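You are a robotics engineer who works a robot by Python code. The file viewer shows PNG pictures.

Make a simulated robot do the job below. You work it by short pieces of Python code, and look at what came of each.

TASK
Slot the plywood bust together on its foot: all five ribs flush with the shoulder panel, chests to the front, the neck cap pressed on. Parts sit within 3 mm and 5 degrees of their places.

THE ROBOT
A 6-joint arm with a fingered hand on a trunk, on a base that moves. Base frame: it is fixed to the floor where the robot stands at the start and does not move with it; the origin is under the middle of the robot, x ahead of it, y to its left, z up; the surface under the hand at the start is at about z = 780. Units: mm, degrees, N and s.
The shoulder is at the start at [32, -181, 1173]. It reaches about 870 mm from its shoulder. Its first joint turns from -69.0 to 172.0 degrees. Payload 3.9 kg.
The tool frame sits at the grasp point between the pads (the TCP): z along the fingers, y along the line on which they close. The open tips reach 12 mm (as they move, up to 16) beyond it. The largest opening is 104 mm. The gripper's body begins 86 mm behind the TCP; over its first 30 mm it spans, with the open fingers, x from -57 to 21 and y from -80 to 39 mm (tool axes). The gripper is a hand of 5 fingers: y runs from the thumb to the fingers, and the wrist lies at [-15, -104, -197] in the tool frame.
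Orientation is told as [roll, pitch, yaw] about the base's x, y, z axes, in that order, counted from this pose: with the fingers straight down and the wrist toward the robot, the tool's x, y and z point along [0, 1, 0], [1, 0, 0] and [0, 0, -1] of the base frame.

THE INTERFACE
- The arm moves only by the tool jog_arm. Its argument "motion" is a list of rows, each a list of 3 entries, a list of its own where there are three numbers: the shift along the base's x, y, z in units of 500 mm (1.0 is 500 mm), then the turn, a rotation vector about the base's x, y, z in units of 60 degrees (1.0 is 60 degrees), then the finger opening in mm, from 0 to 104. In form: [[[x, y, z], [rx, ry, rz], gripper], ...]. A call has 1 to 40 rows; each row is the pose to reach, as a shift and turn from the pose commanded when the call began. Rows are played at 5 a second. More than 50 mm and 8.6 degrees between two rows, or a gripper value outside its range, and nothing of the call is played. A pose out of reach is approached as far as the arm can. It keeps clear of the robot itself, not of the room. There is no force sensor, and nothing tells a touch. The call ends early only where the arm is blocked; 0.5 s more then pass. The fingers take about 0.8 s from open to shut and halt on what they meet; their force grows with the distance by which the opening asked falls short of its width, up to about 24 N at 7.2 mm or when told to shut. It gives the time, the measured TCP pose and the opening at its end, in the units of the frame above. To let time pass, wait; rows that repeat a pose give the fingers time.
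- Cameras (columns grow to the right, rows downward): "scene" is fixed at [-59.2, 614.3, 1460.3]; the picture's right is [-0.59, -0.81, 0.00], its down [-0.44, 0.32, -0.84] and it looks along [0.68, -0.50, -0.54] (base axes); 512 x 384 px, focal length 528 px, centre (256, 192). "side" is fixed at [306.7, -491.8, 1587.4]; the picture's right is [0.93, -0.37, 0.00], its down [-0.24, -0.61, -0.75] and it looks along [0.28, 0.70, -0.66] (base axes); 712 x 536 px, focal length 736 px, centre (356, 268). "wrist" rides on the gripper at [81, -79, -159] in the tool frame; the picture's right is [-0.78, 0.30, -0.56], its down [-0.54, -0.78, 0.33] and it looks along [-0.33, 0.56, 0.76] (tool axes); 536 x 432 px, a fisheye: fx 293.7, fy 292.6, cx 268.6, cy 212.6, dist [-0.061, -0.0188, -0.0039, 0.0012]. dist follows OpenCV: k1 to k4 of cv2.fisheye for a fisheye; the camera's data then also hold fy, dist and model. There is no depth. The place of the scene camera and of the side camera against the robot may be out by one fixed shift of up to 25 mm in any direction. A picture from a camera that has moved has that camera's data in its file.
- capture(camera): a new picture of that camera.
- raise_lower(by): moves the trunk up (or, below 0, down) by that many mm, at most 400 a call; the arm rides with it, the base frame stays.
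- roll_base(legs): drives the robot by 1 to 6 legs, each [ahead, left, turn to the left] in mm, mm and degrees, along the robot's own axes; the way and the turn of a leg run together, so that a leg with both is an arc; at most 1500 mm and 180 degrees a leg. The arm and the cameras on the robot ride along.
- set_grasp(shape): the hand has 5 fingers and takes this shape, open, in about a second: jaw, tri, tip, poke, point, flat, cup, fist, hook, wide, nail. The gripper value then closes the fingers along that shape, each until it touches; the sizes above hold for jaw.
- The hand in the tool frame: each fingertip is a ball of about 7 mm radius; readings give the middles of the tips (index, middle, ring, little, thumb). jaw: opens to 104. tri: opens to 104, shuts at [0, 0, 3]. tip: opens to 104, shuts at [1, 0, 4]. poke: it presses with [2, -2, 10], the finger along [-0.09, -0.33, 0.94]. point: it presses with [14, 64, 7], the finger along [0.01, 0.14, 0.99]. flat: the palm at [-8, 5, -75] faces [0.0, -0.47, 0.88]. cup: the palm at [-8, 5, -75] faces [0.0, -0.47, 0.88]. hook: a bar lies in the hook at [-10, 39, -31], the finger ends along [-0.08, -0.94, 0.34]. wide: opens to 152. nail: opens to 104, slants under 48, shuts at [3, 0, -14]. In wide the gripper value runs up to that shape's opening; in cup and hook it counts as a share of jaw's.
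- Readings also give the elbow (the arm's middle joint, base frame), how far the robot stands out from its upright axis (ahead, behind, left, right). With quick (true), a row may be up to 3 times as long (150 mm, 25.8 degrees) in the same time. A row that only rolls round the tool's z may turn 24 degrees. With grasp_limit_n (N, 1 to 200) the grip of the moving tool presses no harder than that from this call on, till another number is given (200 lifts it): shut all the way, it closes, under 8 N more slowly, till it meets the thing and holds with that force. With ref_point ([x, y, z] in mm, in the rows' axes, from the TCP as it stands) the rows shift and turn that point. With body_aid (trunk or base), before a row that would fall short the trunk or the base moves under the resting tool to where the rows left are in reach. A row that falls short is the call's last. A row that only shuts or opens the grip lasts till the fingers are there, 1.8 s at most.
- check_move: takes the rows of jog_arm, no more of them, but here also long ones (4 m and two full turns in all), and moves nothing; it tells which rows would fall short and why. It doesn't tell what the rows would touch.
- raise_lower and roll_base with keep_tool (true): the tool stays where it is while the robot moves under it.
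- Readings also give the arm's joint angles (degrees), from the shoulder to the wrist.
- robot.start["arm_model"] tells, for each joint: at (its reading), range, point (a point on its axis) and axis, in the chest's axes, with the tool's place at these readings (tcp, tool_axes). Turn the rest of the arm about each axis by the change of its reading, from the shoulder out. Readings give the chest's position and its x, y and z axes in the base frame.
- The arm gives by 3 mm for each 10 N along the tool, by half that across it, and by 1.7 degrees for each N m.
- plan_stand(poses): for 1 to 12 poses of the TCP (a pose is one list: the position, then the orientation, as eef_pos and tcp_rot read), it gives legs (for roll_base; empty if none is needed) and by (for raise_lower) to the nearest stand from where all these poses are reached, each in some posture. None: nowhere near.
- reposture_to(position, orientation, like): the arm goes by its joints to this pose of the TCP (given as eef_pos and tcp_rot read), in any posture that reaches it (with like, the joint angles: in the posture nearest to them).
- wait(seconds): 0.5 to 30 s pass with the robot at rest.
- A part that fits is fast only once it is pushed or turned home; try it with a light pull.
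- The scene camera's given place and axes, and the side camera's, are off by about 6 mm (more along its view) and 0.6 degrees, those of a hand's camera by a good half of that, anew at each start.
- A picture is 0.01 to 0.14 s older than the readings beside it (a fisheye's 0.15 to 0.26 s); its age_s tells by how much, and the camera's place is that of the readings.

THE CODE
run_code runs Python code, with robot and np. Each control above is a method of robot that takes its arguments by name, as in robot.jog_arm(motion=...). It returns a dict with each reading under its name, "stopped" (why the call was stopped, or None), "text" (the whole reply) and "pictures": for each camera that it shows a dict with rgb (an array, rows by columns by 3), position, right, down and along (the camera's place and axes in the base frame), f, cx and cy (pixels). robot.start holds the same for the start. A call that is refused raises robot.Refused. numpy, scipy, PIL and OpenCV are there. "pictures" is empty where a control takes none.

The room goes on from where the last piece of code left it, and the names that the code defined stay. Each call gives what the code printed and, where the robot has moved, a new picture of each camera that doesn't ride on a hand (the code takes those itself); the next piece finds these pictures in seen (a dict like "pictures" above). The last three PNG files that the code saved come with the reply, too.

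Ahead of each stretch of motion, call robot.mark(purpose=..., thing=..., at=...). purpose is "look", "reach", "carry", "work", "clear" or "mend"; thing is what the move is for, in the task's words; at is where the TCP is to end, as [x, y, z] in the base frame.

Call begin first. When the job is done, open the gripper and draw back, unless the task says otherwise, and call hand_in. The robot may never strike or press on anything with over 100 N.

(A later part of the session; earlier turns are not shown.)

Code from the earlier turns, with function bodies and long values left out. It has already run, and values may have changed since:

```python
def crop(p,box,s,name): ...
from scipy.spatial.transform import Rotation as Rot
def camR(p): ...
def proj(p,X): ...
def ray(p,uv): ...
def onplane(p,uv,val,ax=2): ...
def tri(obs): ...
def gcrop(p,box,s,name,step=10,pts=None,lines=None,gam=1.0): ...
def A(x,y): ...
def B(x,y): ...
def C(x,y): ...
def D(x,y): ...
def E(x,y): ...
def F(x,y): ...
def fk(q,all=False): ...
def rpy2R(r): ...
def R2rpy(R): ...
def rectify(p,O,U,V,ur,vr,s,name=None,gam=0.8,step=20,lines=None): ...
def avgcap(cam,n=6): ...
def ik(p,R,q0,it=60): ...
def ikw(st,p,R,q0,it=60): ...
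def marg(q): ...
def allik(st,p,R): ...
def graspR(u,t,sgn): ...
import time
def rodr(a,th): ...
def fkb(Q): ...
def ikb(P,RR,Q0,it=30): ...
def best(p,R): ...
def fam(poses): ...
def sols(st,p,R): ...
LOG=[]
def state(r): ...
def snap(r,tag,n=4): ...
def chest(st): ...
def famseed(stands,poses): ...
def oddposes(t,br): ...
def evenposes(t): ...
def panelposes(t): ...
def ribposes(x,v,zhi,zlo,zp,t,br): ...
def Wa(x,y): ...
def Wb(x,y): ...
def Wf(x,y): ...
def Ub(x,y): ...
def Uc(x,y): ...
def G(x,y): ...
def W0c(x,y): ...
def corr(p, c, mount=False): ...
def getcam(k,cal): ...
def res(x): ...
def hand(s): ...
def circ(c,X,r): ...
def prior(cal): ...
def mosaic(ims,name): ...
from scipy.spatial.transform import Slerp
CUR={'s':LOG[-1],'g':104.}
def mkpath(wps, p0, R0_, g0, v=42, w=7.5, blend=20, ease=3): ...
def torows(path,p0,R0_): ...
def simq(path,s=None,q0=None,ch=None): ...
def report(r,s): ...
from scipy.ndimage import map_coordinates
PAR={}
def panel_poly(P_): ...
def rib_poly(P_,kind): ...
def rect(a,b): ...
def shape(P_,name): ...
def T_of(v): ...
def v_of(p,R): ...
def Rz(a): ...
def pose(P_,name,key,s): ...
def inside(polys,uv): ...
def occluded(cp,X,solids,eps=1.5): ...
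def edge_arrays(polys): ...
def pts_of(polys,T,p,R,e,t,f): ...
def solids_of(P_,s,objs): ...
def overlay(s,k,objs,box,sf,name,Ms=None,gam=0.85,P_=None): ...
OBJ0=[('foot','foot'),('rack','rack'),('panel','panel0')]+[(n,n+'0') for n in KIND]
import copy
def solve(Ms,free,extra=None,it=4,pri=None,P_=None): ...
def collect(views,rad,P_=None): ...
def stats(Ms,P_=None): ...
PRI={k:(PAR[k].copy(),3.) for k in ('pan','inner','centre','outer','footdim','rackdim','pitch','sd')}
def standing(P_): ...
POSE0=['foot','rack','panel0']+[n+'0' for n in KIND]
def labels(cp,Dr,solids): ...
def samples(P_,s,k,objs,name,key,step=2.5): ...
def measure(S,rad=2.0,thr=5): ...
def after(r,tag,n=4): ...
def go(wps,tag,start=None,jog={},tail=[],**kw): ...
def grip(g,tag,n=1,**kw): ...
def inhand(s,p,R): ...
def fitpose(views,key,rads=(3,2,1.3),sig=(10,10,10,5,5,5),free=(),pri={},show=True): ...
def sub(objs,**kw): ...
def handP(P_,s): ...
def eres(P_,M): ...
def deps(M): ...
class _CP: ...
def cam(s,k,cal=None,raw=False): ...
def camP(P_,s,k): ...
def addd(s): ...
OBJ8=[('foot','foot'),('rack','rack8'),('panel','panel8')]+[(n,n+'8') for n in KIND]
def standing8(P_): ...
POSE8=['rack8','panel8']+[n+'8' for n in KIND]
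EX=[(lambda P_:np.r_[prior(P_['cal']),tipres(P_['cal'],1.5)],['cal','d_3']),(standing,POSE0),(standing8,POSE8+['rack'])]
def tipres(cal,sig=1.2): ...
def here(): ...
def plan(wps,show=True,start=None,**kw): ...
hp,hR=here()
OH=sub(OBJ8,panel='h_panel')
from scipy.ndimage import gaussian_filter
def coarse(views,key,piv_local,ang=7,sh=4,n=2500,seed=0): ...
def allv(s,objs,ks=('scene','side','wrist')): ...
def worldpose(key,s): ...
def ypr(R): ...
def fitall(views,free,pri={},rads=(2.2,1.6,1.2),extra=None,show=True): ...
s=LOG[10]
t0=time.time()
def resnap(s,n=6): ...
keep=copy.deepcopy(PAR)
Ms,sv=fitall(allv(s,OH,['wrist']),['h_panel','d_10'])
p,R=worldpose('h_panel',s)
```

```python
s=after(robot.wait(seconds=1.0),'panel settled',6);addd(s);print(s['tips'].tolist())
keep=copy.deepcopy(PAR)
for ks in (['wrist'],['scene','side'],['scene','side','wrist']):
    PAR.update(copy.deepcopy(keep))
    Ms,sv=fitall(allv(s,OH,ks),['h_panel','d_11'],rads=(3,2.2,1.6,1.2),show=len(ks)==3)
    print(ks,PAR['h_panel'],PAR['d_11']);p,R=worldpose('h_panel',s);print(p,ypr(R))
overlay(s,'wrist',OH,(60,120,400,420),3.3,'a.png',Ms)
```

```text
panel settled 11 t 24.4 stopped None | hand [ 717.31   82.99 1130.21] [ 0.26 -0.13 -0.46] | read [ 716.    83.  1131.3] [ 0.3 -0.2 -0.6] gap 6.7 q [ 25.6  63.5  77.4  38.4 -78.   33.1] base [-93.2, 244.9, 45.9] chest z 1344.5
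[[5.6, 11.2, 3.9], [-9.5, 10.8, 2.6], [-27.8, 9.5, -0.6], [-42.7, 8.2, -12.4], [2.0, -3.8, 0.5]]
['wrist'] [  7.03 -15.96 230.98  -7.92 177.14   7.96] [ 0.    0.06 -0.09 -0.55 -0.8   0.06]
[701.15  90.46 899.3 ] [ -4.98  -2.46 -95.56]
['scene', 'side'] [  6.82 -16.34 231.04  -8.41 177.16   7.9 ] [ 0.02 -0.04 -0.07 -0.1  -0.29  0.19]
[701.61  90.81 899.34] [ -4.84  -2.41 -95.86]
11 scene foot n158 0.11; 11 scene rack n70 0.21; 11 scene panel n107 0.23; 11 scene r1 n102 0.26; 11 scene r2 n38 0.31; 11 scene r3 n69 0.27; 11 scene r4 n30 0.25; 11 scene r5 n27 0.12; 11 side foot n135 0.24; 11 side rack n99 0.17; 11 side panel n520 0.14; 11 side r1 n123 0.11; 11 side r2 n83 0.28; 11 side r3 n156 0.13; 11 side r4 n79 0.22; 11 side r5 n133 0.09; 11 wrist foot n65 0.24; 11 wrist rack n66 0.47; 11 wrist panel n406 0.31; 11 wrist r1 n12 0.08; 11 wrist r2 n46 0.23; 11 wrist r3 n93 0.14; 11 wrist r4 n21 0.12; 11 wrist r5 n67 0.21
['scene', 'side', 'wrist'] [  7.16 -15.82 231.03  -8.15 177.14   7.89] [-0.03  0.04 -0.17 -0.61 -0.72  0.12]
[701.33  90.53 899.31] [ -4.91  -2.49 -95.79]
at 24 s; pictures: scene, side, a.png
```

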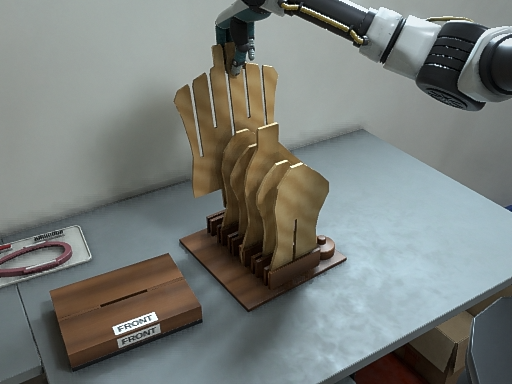

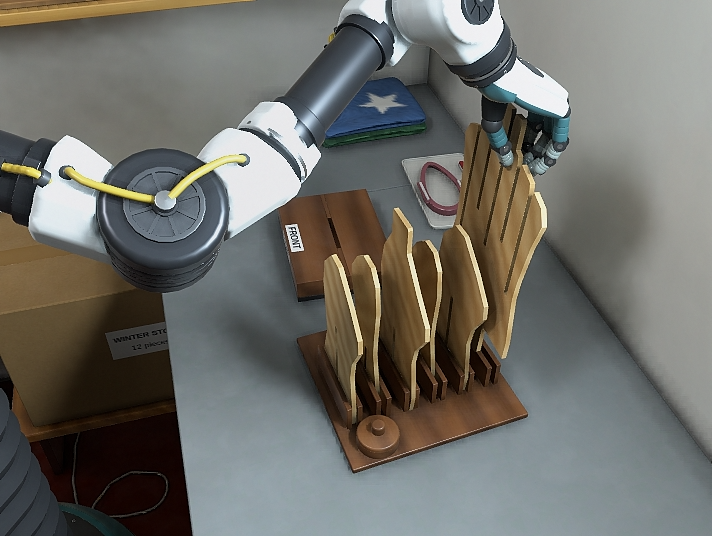

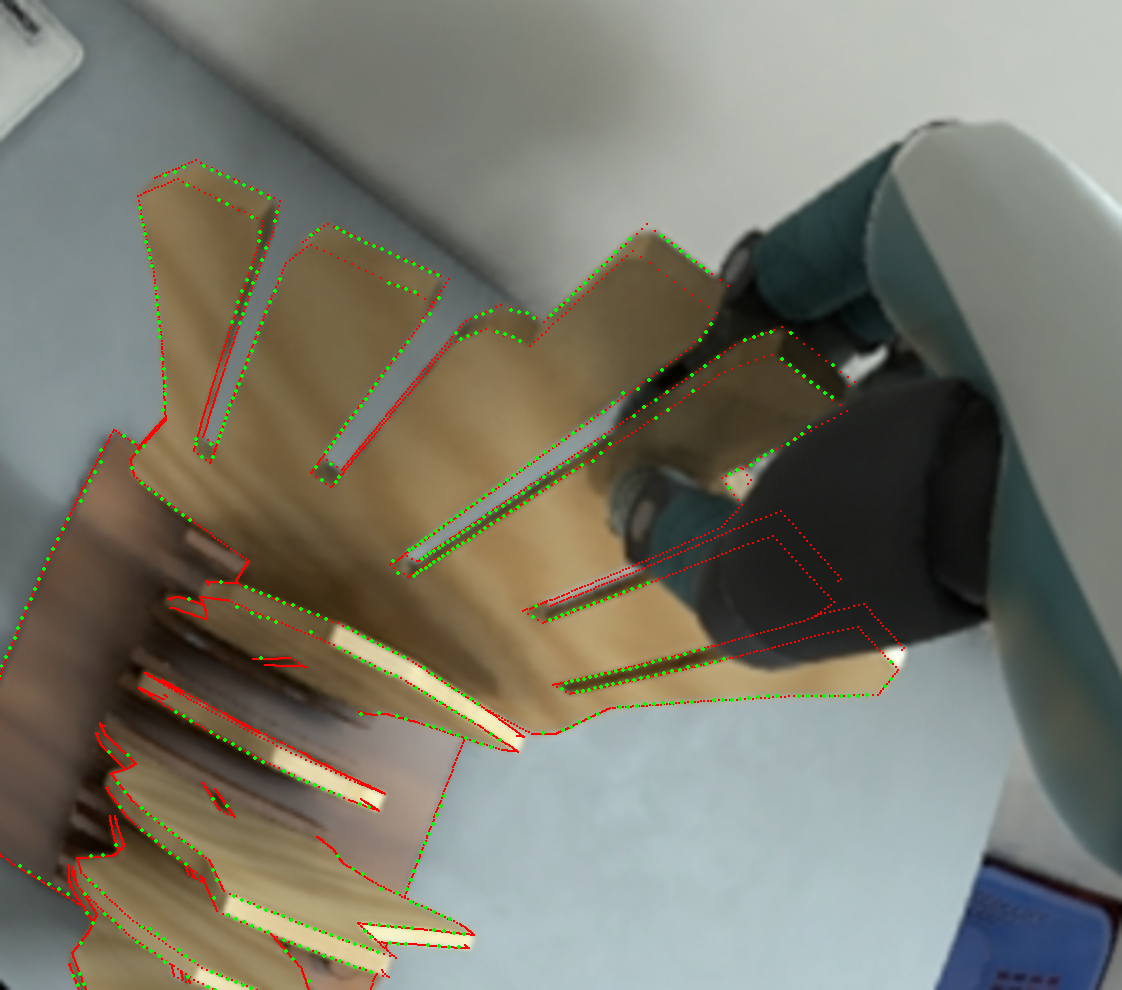

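```python
def handfor(key,p,R):
    ip,iR=T_of(PAR[key]);hR=R@iR.T;return p-hR@ip,hR
def footpose(dz=0):
    f=PAR['foot'];return np.array([f[0],f[1],f[2]+dz]),Rz(f[3]-90)
def settle(tag,sec=0.8,n=6):
    s=after(robot.wait(seconds=sec),tag,n);addd(s);return s
def go(wps,tag,start=None,jog={},tail=[],rest=0,**kw):
    path,rows=plan(wps,start=start,**kw)
    rows=rows+[[rows[-1][0],rows[-1][1],g] for g in tail]
    assert len(rows)<=40
    c=robot.check_move(motion=rows)
    if not c['text'].startswith('every row is in reach'):
        print('CHECK:',c['text']);return None
    r=robot.jog_arm(motion=rows,**jog);CUR['g']=rows[-1][2];CUR['cmd']=(path[-1][0],path[-1][1])
    if r['stopped'] or 'short' in r['text']: print('JOG:',r['text'])
    if rest: r=robot.wait(seconds=rest)
    s=after(r,tag,6);addd(s);return s
tp,tR=handfor('h_panel',*footpose(71));print(tp,R2rpy(tR))
hp,hR=here()
robot.mark(purpose='carry',thing='shoulder panel',at=(tp-[0,0,50]).round().tolist())
mid=Slerp([0,1],Rot.from_matrix([hR,tR]))(0.7).as_matrix()
s=go([([716,290,1132],mid,0),(tp,tR,0)],'panel hover',v=30,ease=4,blend=50,rest=1.2)
coarse(allv(s,OH),'h_panel',[15,0,228],ang=3,sh=2,n=600)
Ms,sv=fitall(allv(s,OH),['h_panel','d_%d'%s['i']])
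p,R=worldpose('h_panel',s);print(PAR['h_panel'],p,ypr(R))
overlay(s,'wrist',OH,(60,120,400,420),3.3,'a.png',Ms)
overlay(s,'side',OH,(270,0,440,310),3.8,'b.png')
overlay(s,'scene',OH,(20,60,220,380),3.8,'c.png')
```

```text
[ 607.12  377.19 1122.73] [ 2.27 -5.2  -3.07]
rows 15 ik ok True margin [ 95.  37.  59. 129.  21. 134.] max step 6.0 end [ 42.  14.  85. -16. -94.  38.]
panel hover 12 t 29.0 stopped None | hand [ 607.18  375.89 1122.21] [ 2.28 -5.12 -2.89] | read [ 604.9  378.4 1122.3] [ 2.3 -5.2 -3. ] gap 6.2 q [ 41.4  13.7  86.7 -15.7 -94.8  37.3] base [-93.2, 244.9, 45.9] chest z 1345.3
coarse [ 1.06 -0.51 -0.78  0.01 -0.48 -0.1 ] 571.0
12 scene foot n116 0.18; 12 scene rack n69 0.18; 12 scene panel n306 0.25; 12 scene r1 n37 0.21; 12 scene r2 n11 0.23; 12 scene r3 n35 0.23; 12 scene r4 n11 0.20; 12 scene r5 n13 0.12; 12 side foot n111 0.26; 12 side rack n99 0.19; 12 side panel n169 0.23; 12 side r1 n119 0.10; 12 side r2 n84 0.29; 12 side r3 n155 0.15; 12 side r4 n79 0.23; 12 side r5 n131 0.12; 12 wrist foot n37 0.21; 12 wrist rack n43 0.63; 12 wrist panel n435 0.33; 12 wrist r1 n27 0.22; 12 wrist r2 n54 0.27; 12 wrist r3 n68 0.22; 12 wrist r4 n45 0.39; 12 wrist r5 n10 0.63
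[  4.3  -20.59 230.39  -6.67 176.44   9.43] [607.96 390.73 891.12] [ -1.02  -0.87 -97.36]
at 29 s; pictures: scene, side, a.png, b.png, c.png
```

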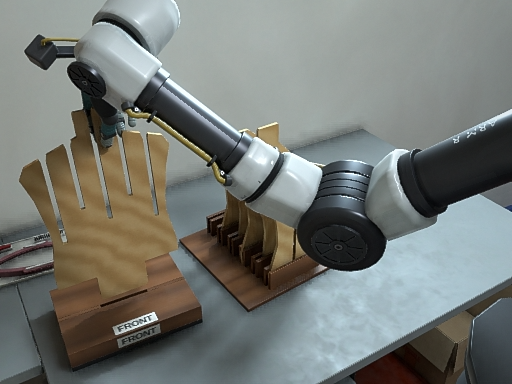

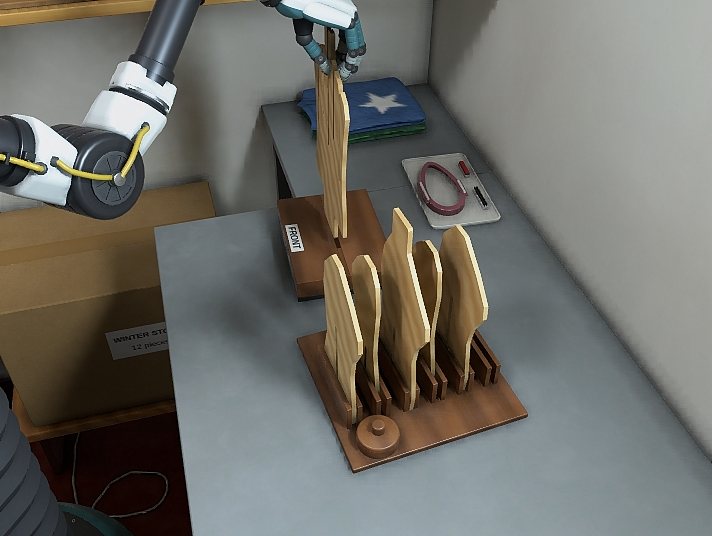

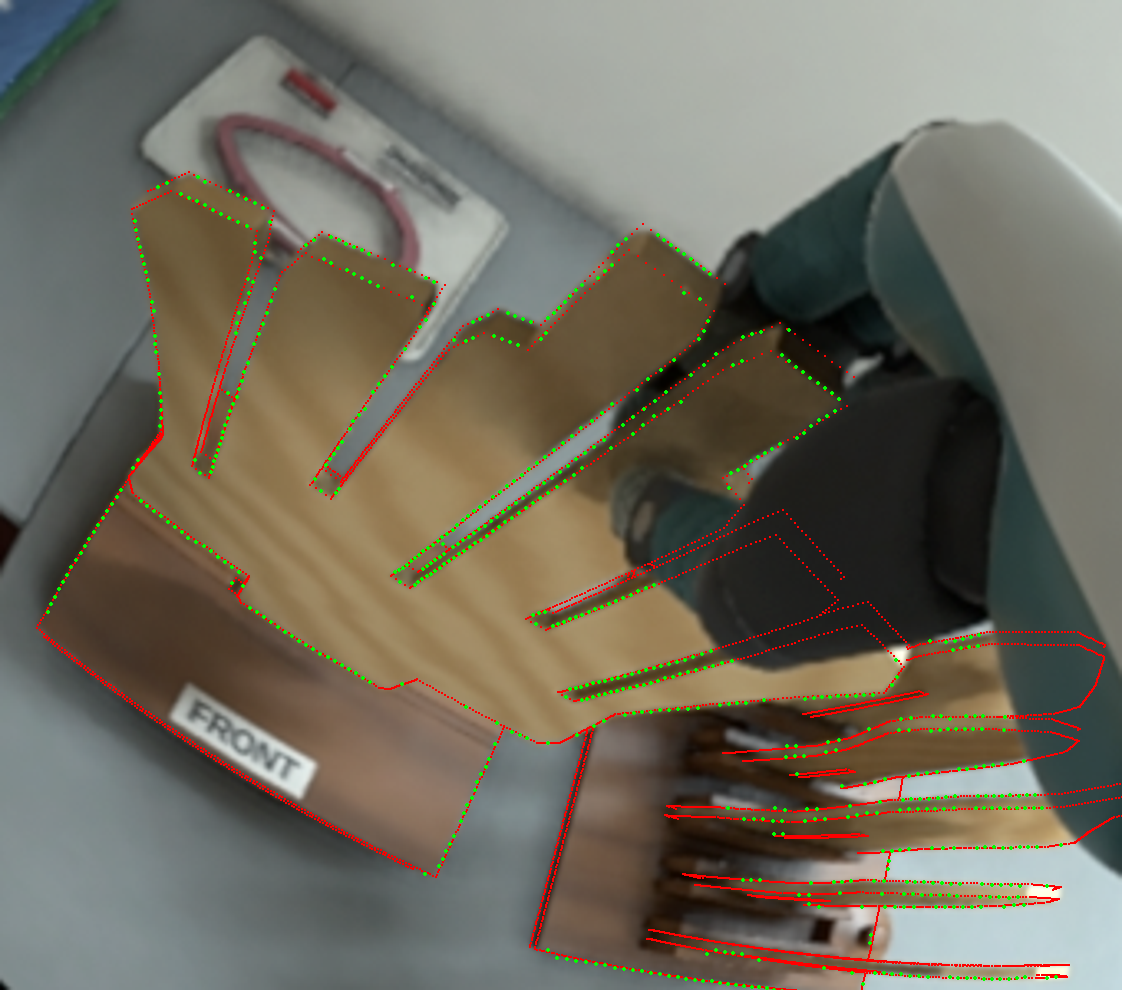

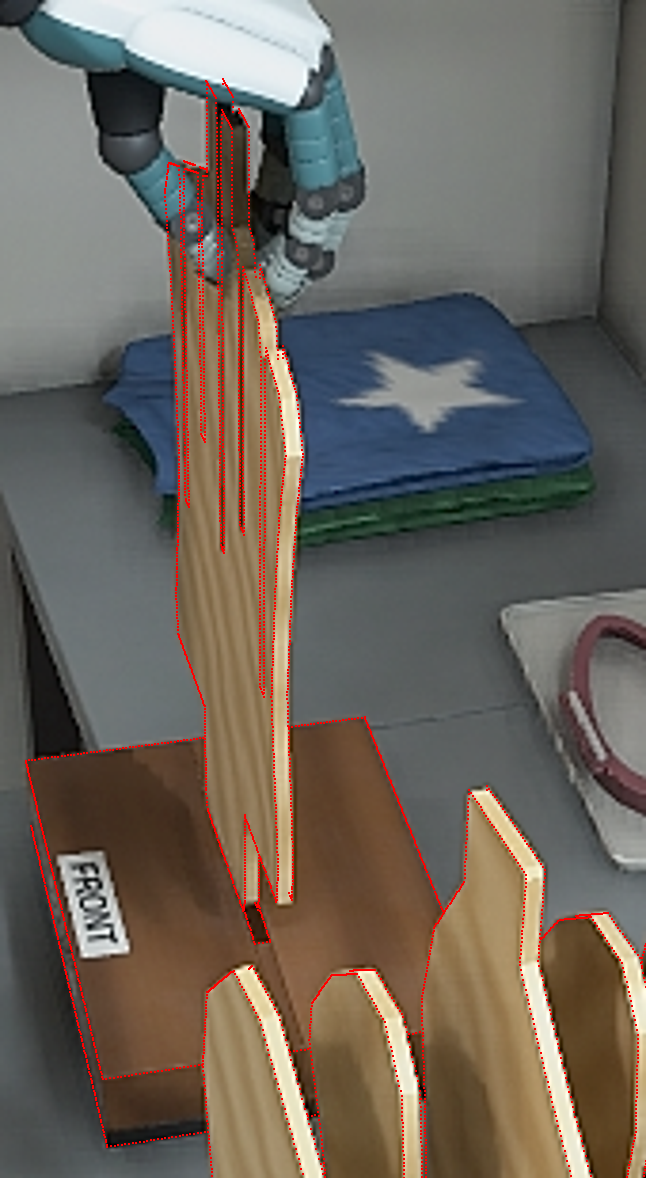

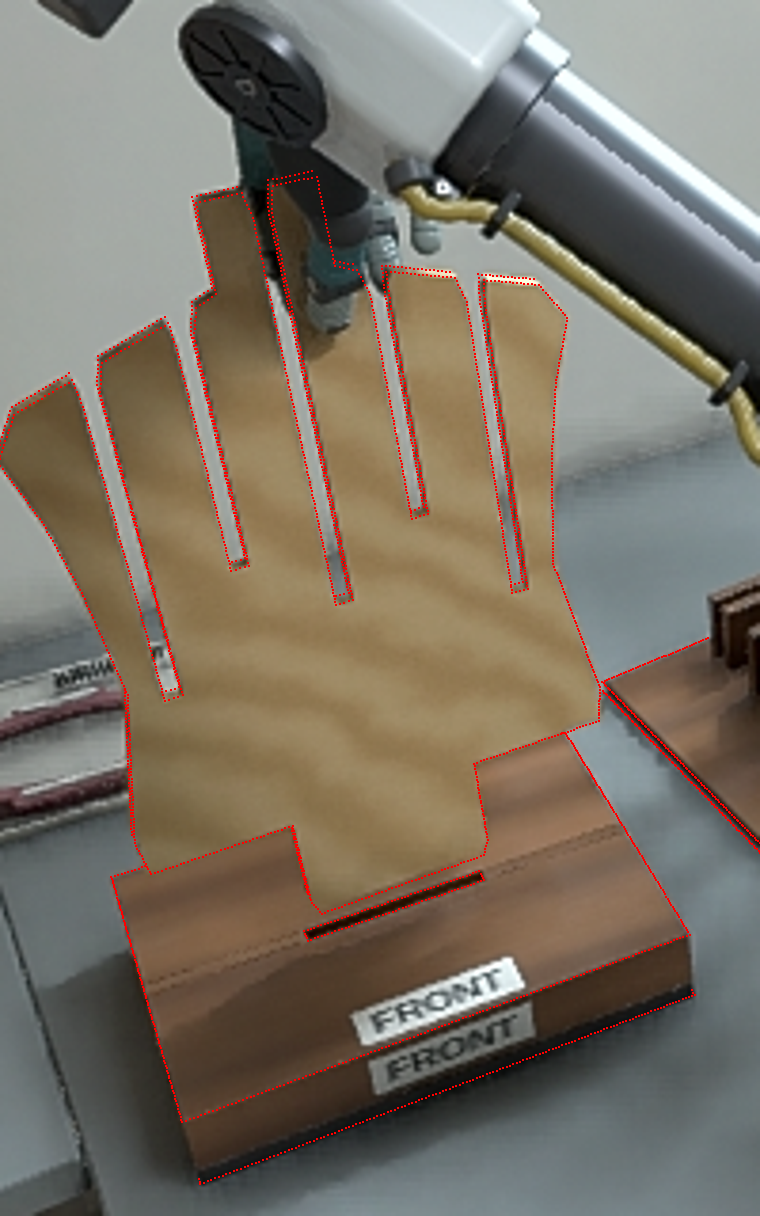

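```python
PAR['h_panel12']=PAR['h_panel'].copy();PAR['h_panel11']=np.array([7.16,-15.82,231.03,-8.15,177.14,7.89])
PRI['tab']=(np.array([40,51,3,8.]),[2,2,1.5,3])
VIEWS=[(LOG[3],'scene',OBJ0,None),(LOG[4],'side',OBJ0,None)]+[(LOG[i],'wrist',OBJ0,None) for i in (0,1,3,4,5)]+[(LOG[8],k,OBJ8,None) for k in ('scene','side','wrist')]
VIEWS+=[(LOG[i],k,sub(OBJ8,panel='h_panel%d'%i),['panel','foot'] if k!='wrist' else None) for i in (11,12) for k in ('scene','side','wrist')]
# the rack's thin rim gives doubtful edges in the wrist view: leave it out there
def collect(views,rad,P_=None):
    P_=P_ or PAR;Ms=[]
    for s,k,objs,use in views:
        for name,key in objs:
            if use and name not in use: continue
            if name=='rack' and k=='wrist': continue
            S=samples(P_,s,k,objs,name,key)
            if S is None or len(S['e'])==0: continue
            M=measure(S,rad)
            if len(M['e'])>2: Ms.append(M)
    return Ms
FREE=['cal','T','sw','pitch','sd','pan','tab','inner','centre','outer','footdim','rackdim','h_panel11','h_panel12']+POSE0+POSE8+['d_%d'%i for i in (0,1,3,4,5,8,11,12)]
for rad in (1.8,1.3):
    Ms=collect(VIEWS,rad);SDV=solve(Ms,FREE,EX,2,PRI)
stats([M for M in Ms if M['s']['i']>=12])
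for f in ['cal','T','sw','pitch','sd','pan','tab','footdim','foot','h_panel12','d_12']: print(f,PAR[f],SDV[f] if len(PAR[f])<20 else '')
PAR['h_panel']=PAR['h_panel12'].copy();s=LOG[12]
def tabrel(s,key='h_panel'):
    p,R=worldpose(key,s);fp,fR=footpose();b=p+R@[0,0,-PAR['tab'][1]]
    print('tab bottom in the foot frame (right, back, up)',(b-fp)@fR,'angles',ypr(fR.T@R));return (b-fp)@fR
tabrel(s)
gcrop(s['side'],(315,195,360,255),18,'a.png',step=0)
gcrop(s['scene'],(85,250,165,312),13,'b.png',step=0)
gcrop(s['wrist'],(110,280,200,345),11,'c.png',step=0)
```

```text
12 scene foot n116 0.19; 12 scene panel n313 0.19; 12 side foot n111 0.20; 12 side panel n167 0.18; 12 wrist foot n37 0.16; 12 wrist panel n434 0.32; 12 wrist r1 n28 0.32; 12 wrist r2 n58 0.21; 12 wrist r3 n68 0.19; 12 wrist r4 n46 0.26; 12 wrist r5 n10 0.67
cal [  0.03   0.27  -0.12   2.37 -17.03   2.43   0.28   0.37   0.59  -0.28 -12.8   -3.77  -0.19   0.43  -0.36   4.67  -0.32   5.25] [0.07 0.07 0.04 1.1  1.22 1.17 0.04 0.06 0.06 0.98 0.87 0.88 0.06 0.06 0.05 0.54 0.51 0.68]
T [6.05] [0.03]
sw [6.81] [0.05]
pitch [36.02 71.95] [0.06 0.08]
sd [100.06 129.96  79.95] [0.48 0.33 0.34]
pan [ 98.92   0.   100.92  18.53  88.01  88.55  93.35 137.52  99.03 170.94 107.76 200.15  97.76 216.93  76.36 224.6   65.38 228.43  39.66 237.58  29.36 241.07
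  21.73 244.26  21.61 280.08   5.24 280.  ] 
tab [39.91 49.96  3.05  8.07] [0.17 0.4  1.22 2.69]
footdim [219.67 159.43  37.05  80.75   6.77] [0.27 0.22 0.86 0.58 0.17]
foot [612.83 392.44 820.99  -8.14] [0.74 0.67 0.76 0.08]
h_panel12 [  3.92 -20.86 229.72  -6.76 176.34   9.55] [0.57 0.59 0.69 0.11 0.06 0.12]
d_12 [-0.04 -0.07 -0.14 -0.39  1.12 -0.18] [0.05 0.05 0.04 0.36 0.37 0.36]
tab bottom in the foot frame (right, back, up) [ 4.07 -5.85 20.75] angles [-1.05 -0.89  0.82]
at 29 s; pictures: a.png, b.png, c.png
```

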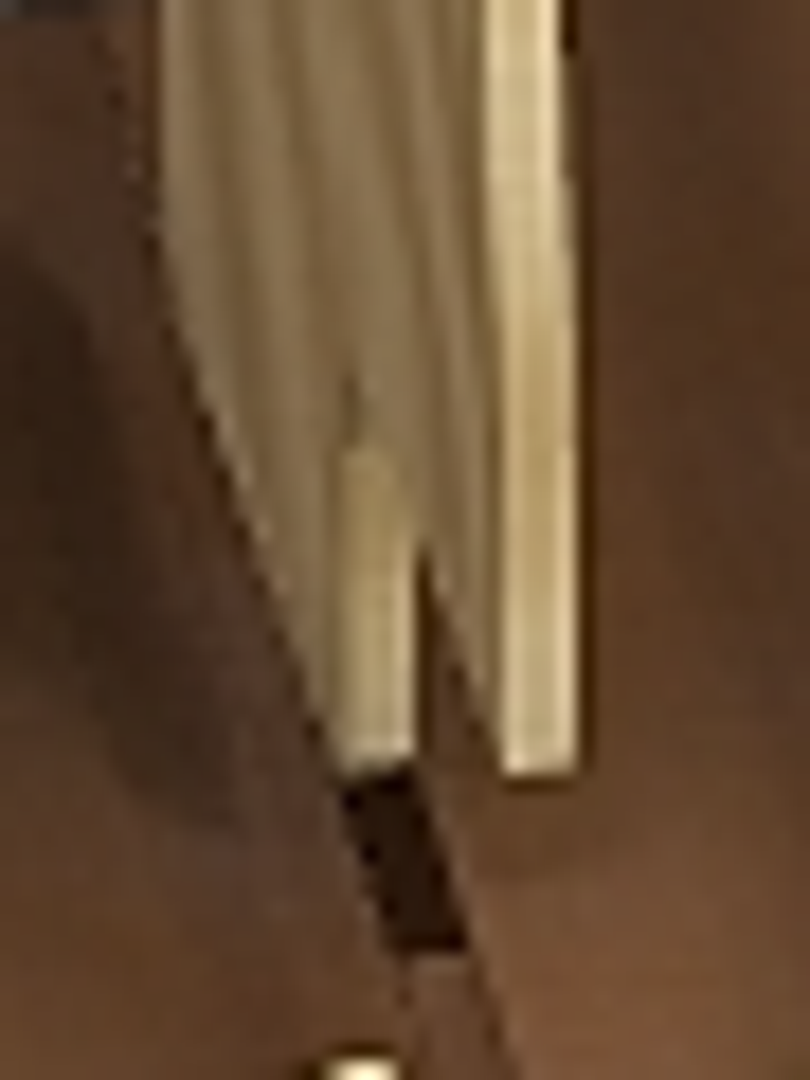

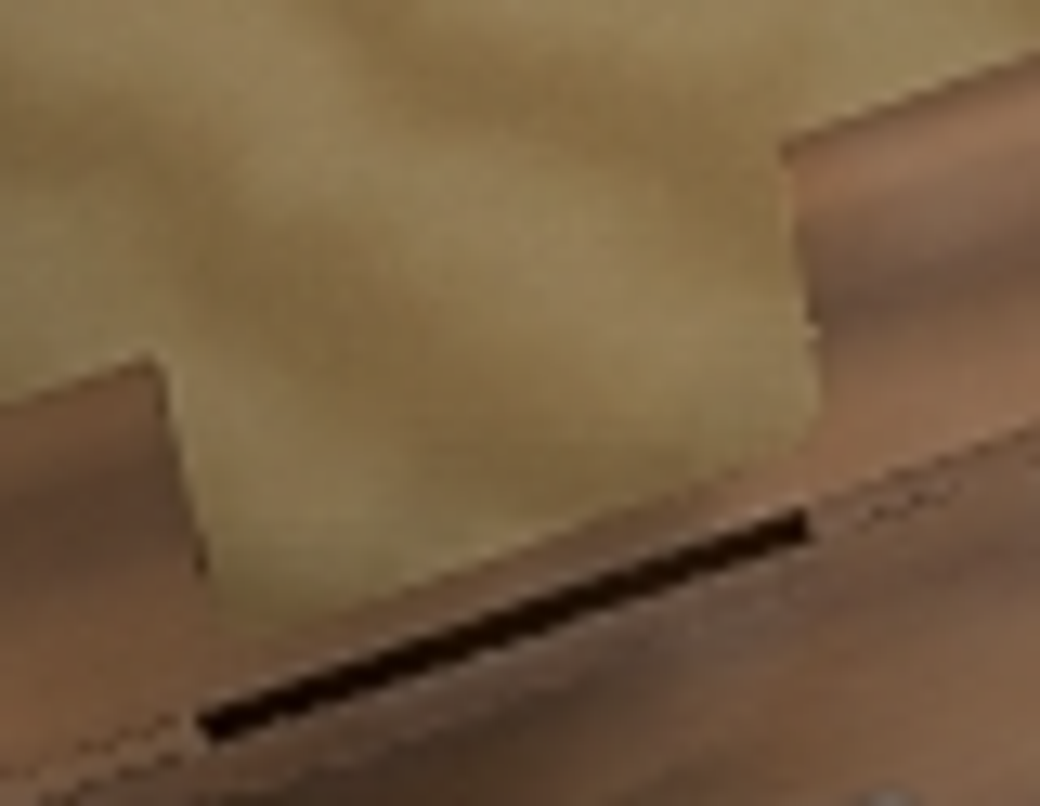

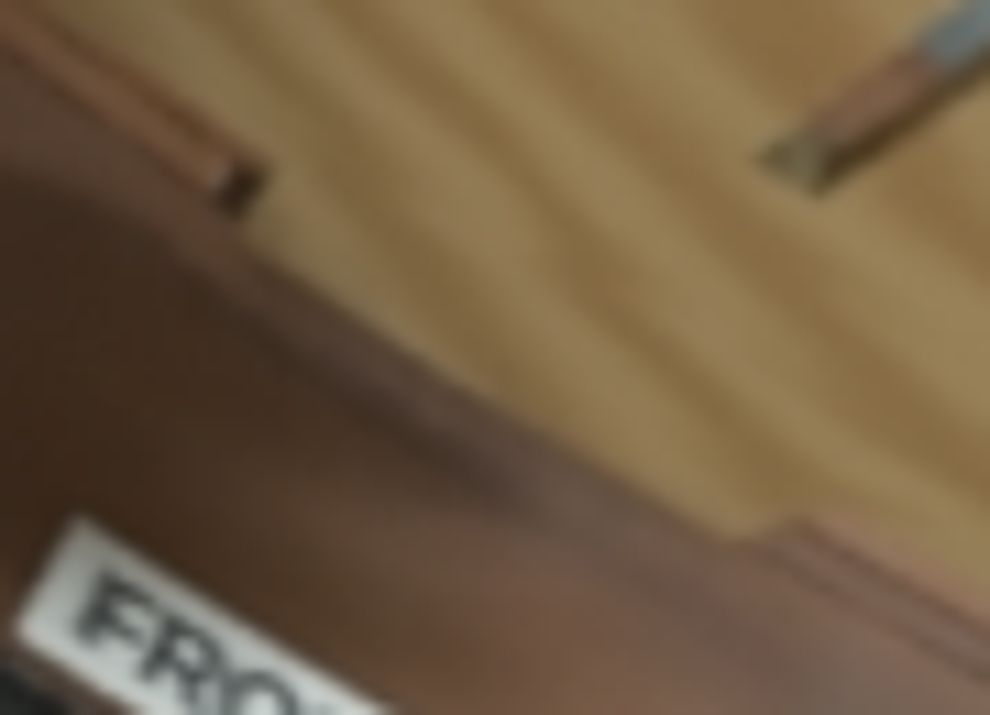

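```python
def aim(key,s,tp,tR,gain=(1.25,1.2,1.0),grip_local=(15,0,228)):
    # hand pose that puts the held part at (tp,tR); the part yields in the fingers, so turns are overdone by 'gain' about the grip
    p,R=worldpose(key,s);hp,hR=handP(PAR,s)
    rv=Rot.from_matrix(tR@R.T).as_rotvec();rv2=tR@((tR.T@rv)*np.array(gain))
    g=np.array(grip_local,float);gw=p+R@g;gt=tp+tR@g;dR=Rot.from_rotvec(rv2).as_matrix()
    return gt+dR@(hp-gw),dR@hR
s=CUR['s'];tp,tR=aim('h_panel',s,*footpose(53))
print(tp,R2rpy(tR))
s=go([(tp,tR,0)],'panel near',v=6,w=0.6,ease=2,rest=1.5)
PAR['h_panel']=v_of(*inhand(s,*footpose(53)))
Ms,sv=fitall(allv(s,OH),['h_panel','d_%d'%s['i']],rads=(3,2,1.5,1.2),show=False);stats([M for M in Ms if M['name'] in('foot','panel')])
tabrel(s)
overlay(s,'side',OH,(315,195,360,260),16,'a.png',Ms)
overlay(s,'scene',OH,(85,255,165,317),13,'b.png',Ms)
overlay(s,'wrist',OH,(110,280,200,345),11,'c.png',Ms)
```

```text
[ 607.27  376.64 1104.06] [ 3.21 -6.58 -3.94]
rows 5 ik ok True margin [105.  37.  58. 148.  22. 132.] max step 1.0 end [ 39.  14.  86. -16. -91.  40.]
panel near 13 t 32.0 stopped None | hand [ 607.32  374.94 1105.24] [ 3.16 -6.24 -4.  ] | read [ 606.2  376.4 1104.6] [ 3.2 -6.3 -4. ] gap 7.6 q [ 38.6  13.6  87.1 -16.4 -91.8  39.8] base [-93.2, 244.9, 45.9] chest z 1345.3
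13 scene foot n97 0.21; 13 scene panel n177 0.63; 13 side foot n107 0.18; 13 side panel n68 0.52; 13 wrist foot n45 0.70; 13 wrist panel n158 0.71
tab bottom in the foot frame (right, back, up) [7.42 0.07 4.4 ] angles [ 0.11 -0.77 -0.96]
at 32 s; pictures: scene, side, a.png, b.png, c.png
```

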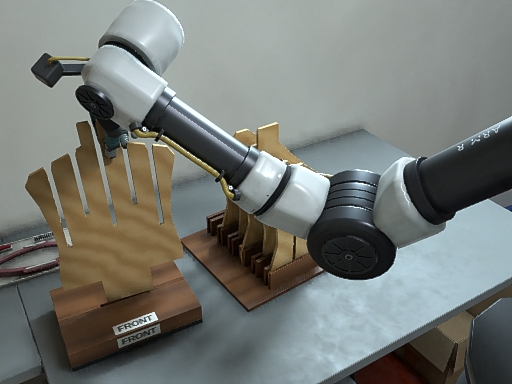

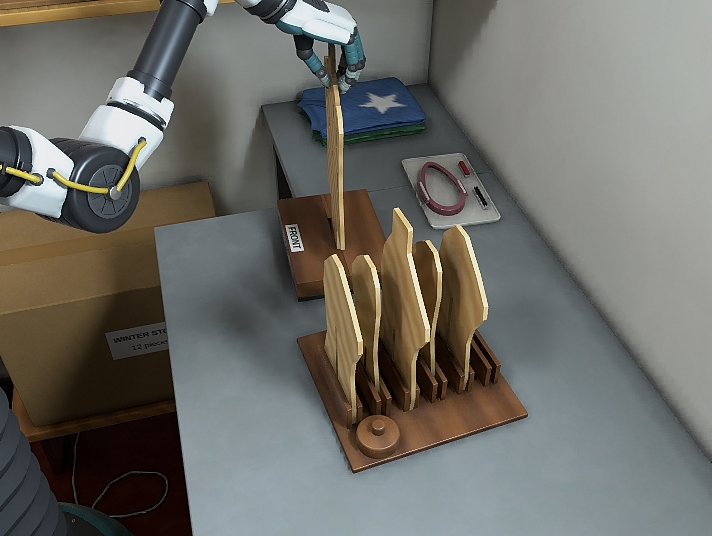

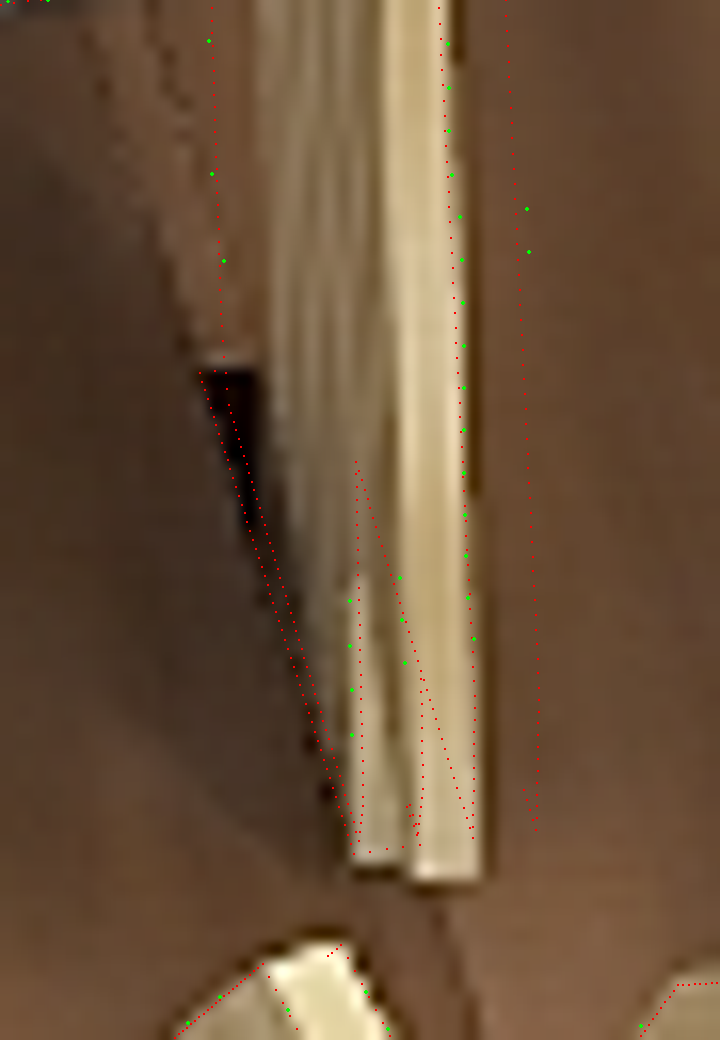

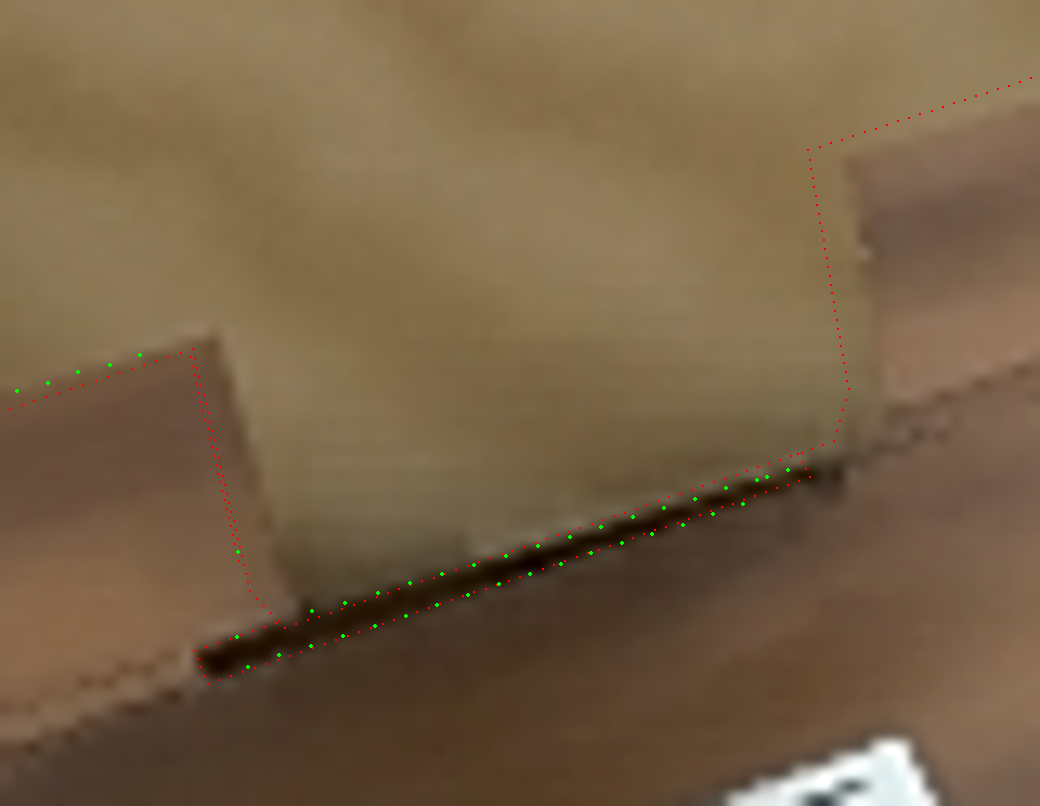

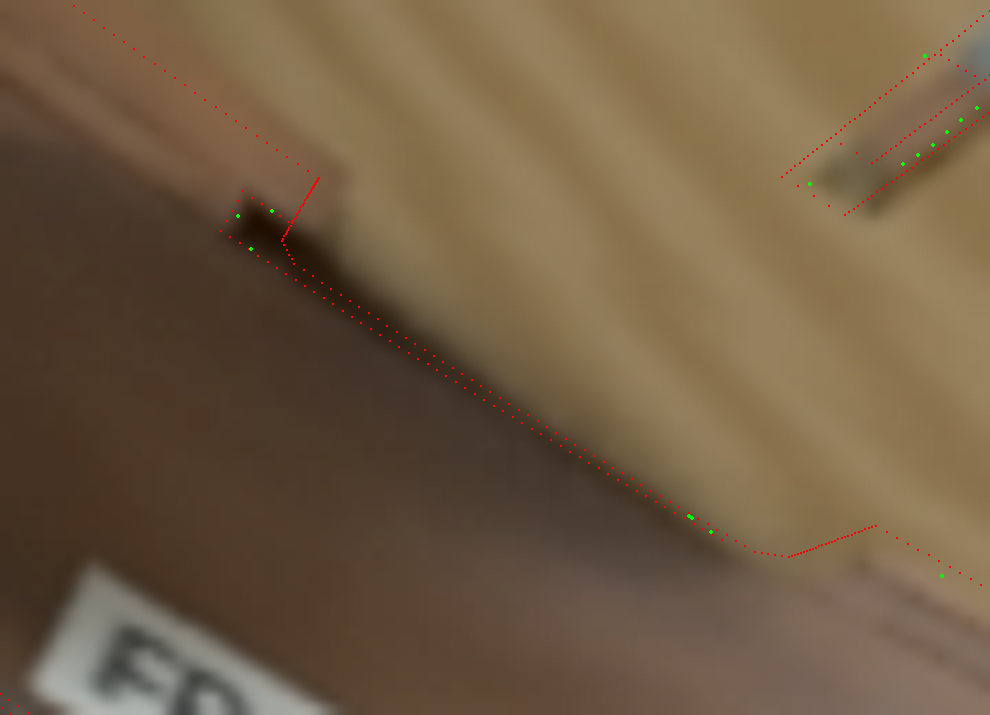

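```python
def tipsin(s,key):
    p,R=worldpose(key,s);hp,hR=handP(PAR,s);return (hp+s['tips']@hR.T-p)@R
PAR['d_13']=PRI['d_13'][0].copy();PAR['h_panel']=PAR['h_panel12'].copy()
coarse(allv(s,OH),'h_panel',[15,0,228],ang=8,sh=4)
Ms,sv=fitall(allv(s,OH),['h_panel','d_%d'%s['i']],show=False);stats([M for M in Ms if M['name'] in('foot','panel')])
tabrel(s);PAR['h_panel13']=PAR['h_panel'].copy()
for i in (11,12,13): print(i,LOG[i]['gap'],LOG[i]['tips'].tolist(),'\n',tipsin(LOG[i],'h_panel%d'%i).round(1).tolist())
overlay(s,'wrist',OH,(60,120,400,420),3.3,'a.png',Ms)
mosaic([overlay(LOG[i],'side',sub(OBJ8,panel='h_panel%d'%i),(285,y0,385,y0+110),7,None) for i,y0 in ((12,0),(13,15))],'b.png')
mosaic([overlay(LOG[i],'scene',sub(OBJ8,panel='h_panel%d'%i),(65,y0,165,y0+90),7,None,gam=0.6) for i,y0 in ((12,90),(13,100))],'c.png')
```

```text
coarse [-0.29 -2.85  5.39 -1.39 -0.42  0.21] 555.0
13 scene foot n91 0.20; 13 scene panel n354 0.22; 13 side foot n115 0.18; 13 side panel n147 0.25; 13 wrist foot n62 0.37; 13 wrist panel n445 0.39
tab bottom in the foot frame (right, back, up) [12.05  1.31  2.48] angles [ 0.19 -1.66 -5.38]
11 6.7 [[5.6, 11.2, 3.9], [-9.5, 10.8, 2.6], [-27.8, 9.5, -0.6], [-42.7, 8.2, -12.4], [2.0, -3.8, 0.5]] 
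 [[9.8, 7.2, 227.9], [25.0, 8.1, 228.5], [43.4, 8.3, 230.8], [59.0, 7.4, 241.8], [14.9, -7.6, 229.7]]
12 6.2 [[7.2, 11.2, 3.9], [-12.2, 10.1, 3.3], [-26.3, 10.7, 1.7], [-42.7, 8.2, -12.4], [0.9, -4.1, 1.4]] 
 [[8.2, 7.7, 227.8], [27.6, 8.1, 227.3], [41.7, 9.6, 228.2], [59.1, 7.0, 241.0], [15.7, -7.2, 228.3]]
13 7.6 [[0.9, 10.7, 3.1], [-11.1, 9.1, 2.7], [-27.1, 7.8, 0.6], [-42.7, 8.2, -12.4], [-1.4, -4.8, 1.0]] 
 [[12.3, 7.6, 228.2], [24.3, 8.0, 227.4], [40.5, 9.3, 228.0], [57.1, 11.1, 239.5], [17.2, -7.5, 228.4]]
at 32 s; pictures: a.png, b.png, c.png
```

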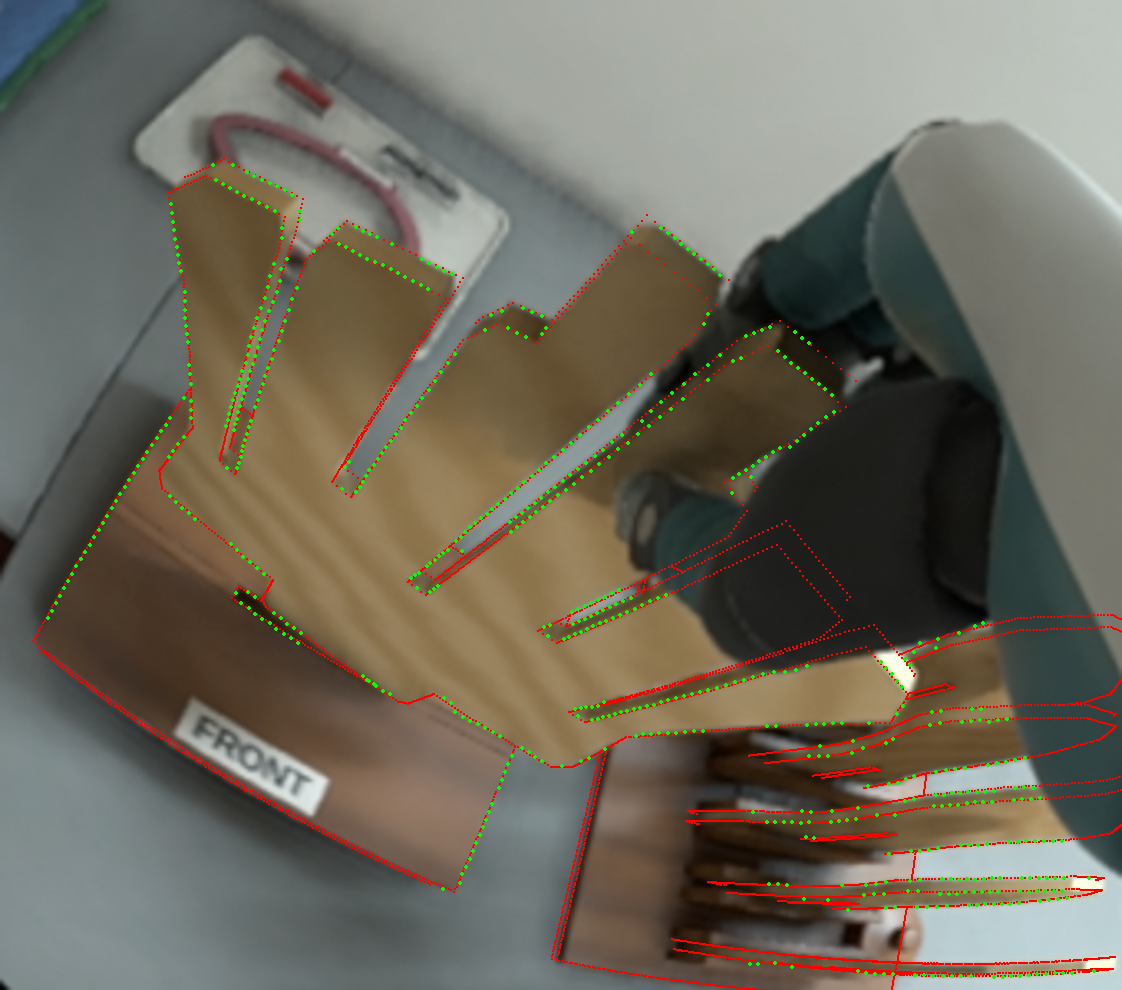

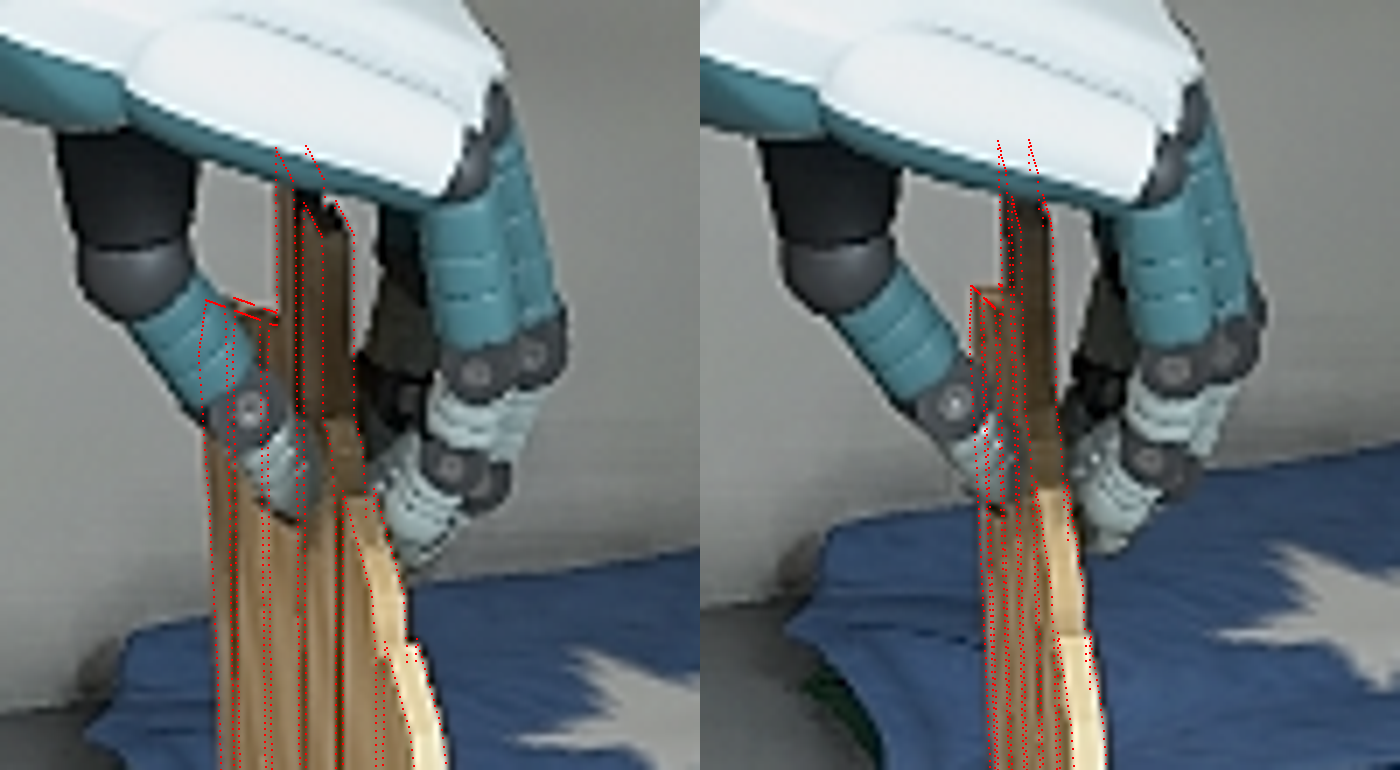

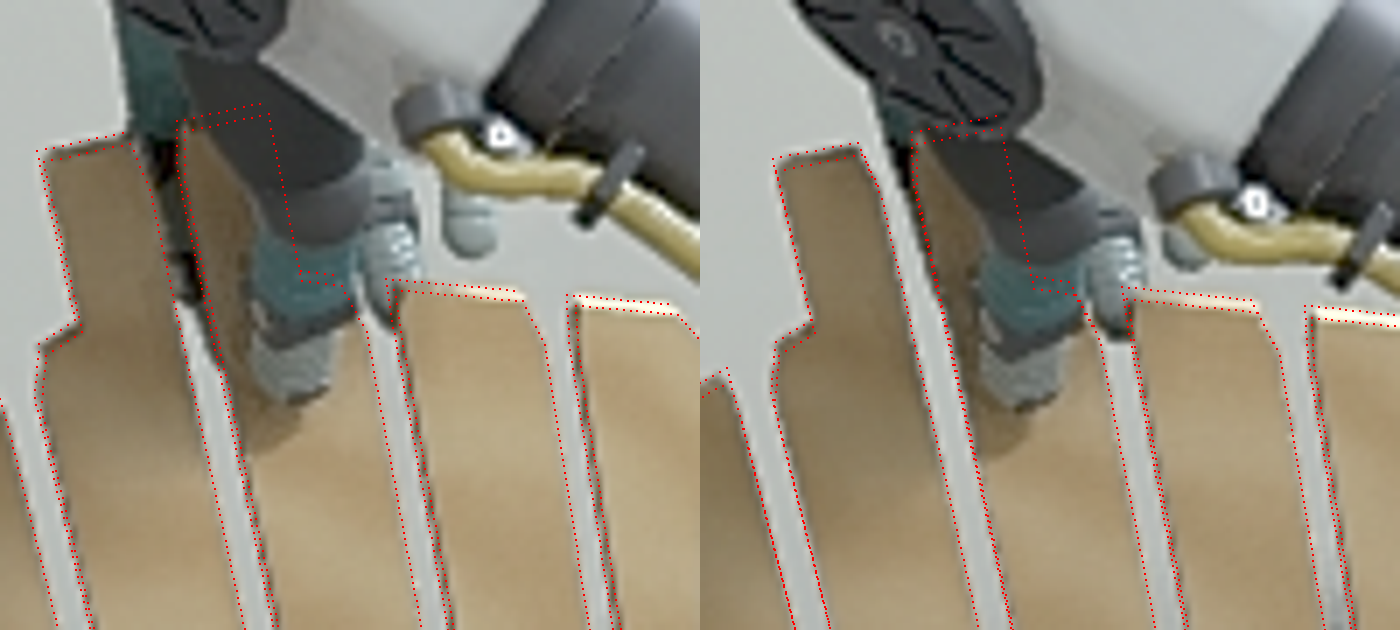

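```python
def track(s,objs,key,piv=(15,0,228),use=None,ks=('scene','side','wrist'),docoarse=True,ang=3,sh=2,n=400,show=True):
    name=[a for a,b in objs if b==key][0]
    if docoarse: coarse(allv(s,objs,ks),key,piv,ang=ang,sh=sh,n=n)
    for rad in (2.2,1.6,1.2):
        Ms=collect([(s,k,objs,use if k!='wrist' else None) for k in ks],rad);sv=solve(Ms,[key,'d_%d'%s['i']],None,3,PRI)
    if show: stats([M for M in Ms if M['name'] in (use or [name])])
    PAR[key+'%d'%s['i']]=PAR[key].copy()
    return Ms
for j in range(3):
    s=settle('watch',0.5 if j<2 else 1.0,4);print(s['tips'].tolist())
    Ms=track(s,OH,'h_panel',use=['panel','foot']);tabrel(s)
```

```text
watch 14 t 32.5 stopped None | hand [ 607.31  374.91 1105.25] [ 3.15 -6.24 -4.  ] | read [ 606.2  376.4 1104.6] [ 3.2 -6.3 -4. ] gap 7.6 q [ 38.6  13.6  87.1 -16.4 -91.8  39.8] base [-93.2, 244.9, 45.9] chest z 1345.3
[[1.0, 10.2, 2.4], [-11.1, 9.1, 2.7], [-27.8, 6.8, -0.2], [-42.7, 8.2, -12.4], [-1.4, -4.8, 1.0]]
coarse [-1.07 -0.38  0.58 -1.01 -0.43 -0.6 ] 538.0
14 scene foot n107 0.18; 14 scene panel n361 0.24; 14 side foot n129 0.18; 14 side panel n148 0.27; 14 wrist foot n78 0.51; 14 wrist panel n394 0.53
tab bottom in the foot frame (right, back, up) [14.99  7.51  2.31] angles [ 1.55 -2.06 -6.03]
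watch 15 t 33.0 stopped None | hand [ 607.31  374.81 1105.25] [ 3.15 -6.24 -4.  ] | read [ 606.2  376.4 1104.6] [ 3.2 -6.3 -4. ] gap 7.2 q [ 38.6  13.7  87.1 -16.4 -91.8  39.8] base [-93.2, 244.9, 45.9] chest z 1345.3
[[1.0, 10.2, 2.4], [-11.1, 9.1, 2.7], [-27.8, 6.8, -0.2], [-42.7, 8.2, -12.4], [-1.4, -4.8, 1.0]]
coarse [ 0.24  0.48 -0.51 -0.43  0.26  1.6 ] 560.0
15 scene foot n101 0.20; 15 scene panel n357 0.21; 15 side foot n125 0.19; 15 side panel n146 0.26; 15 wrist foot n72 0.29; 15 wrist panel n462 0.30
tab bottom in the foot frame (right, back, up) [12.22  6.28  2.15] angles [ 1.28 -1.55 -5.29]
watch 16 t 34.0 stopped None | hand [ 607.31  374.81 1105.25] [ 3.15 -6.24 -4.  ] | read [ 606.2  376.4 1104.6] [ 3.2 -6.3 -4. ] gap 7.2 q [ 38.6  13.7  87.1 -16.4 -91.8  39.8] base [-93.2, 244.9, 45.9] chest z 1345.3
[[1.0, 10.2, 2.4], [-11.1, 9.1, 2.7], [-27.8, 6.8, -0.2], [-42.7, 8.2, -12.4], [-1.4, -4.8, 1.0]]
coarse [ 0.06 -0.01  0.2   0.03  0.04  0.32] 546.0
16 scene foot n101 0.19; 16 scene panel n367 0.21; 16 side foot n123 0.21; 16 side panel n147 0.24; 16 wrist foot n75 0.29; 16 wrist panel n466 0.30
tab bottom in the foot frame (right, back, up) [12.04  6.5   2.27] angles [ 1.33 -1.52 -5.23]
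at 34 s; pictures: scene, side
```

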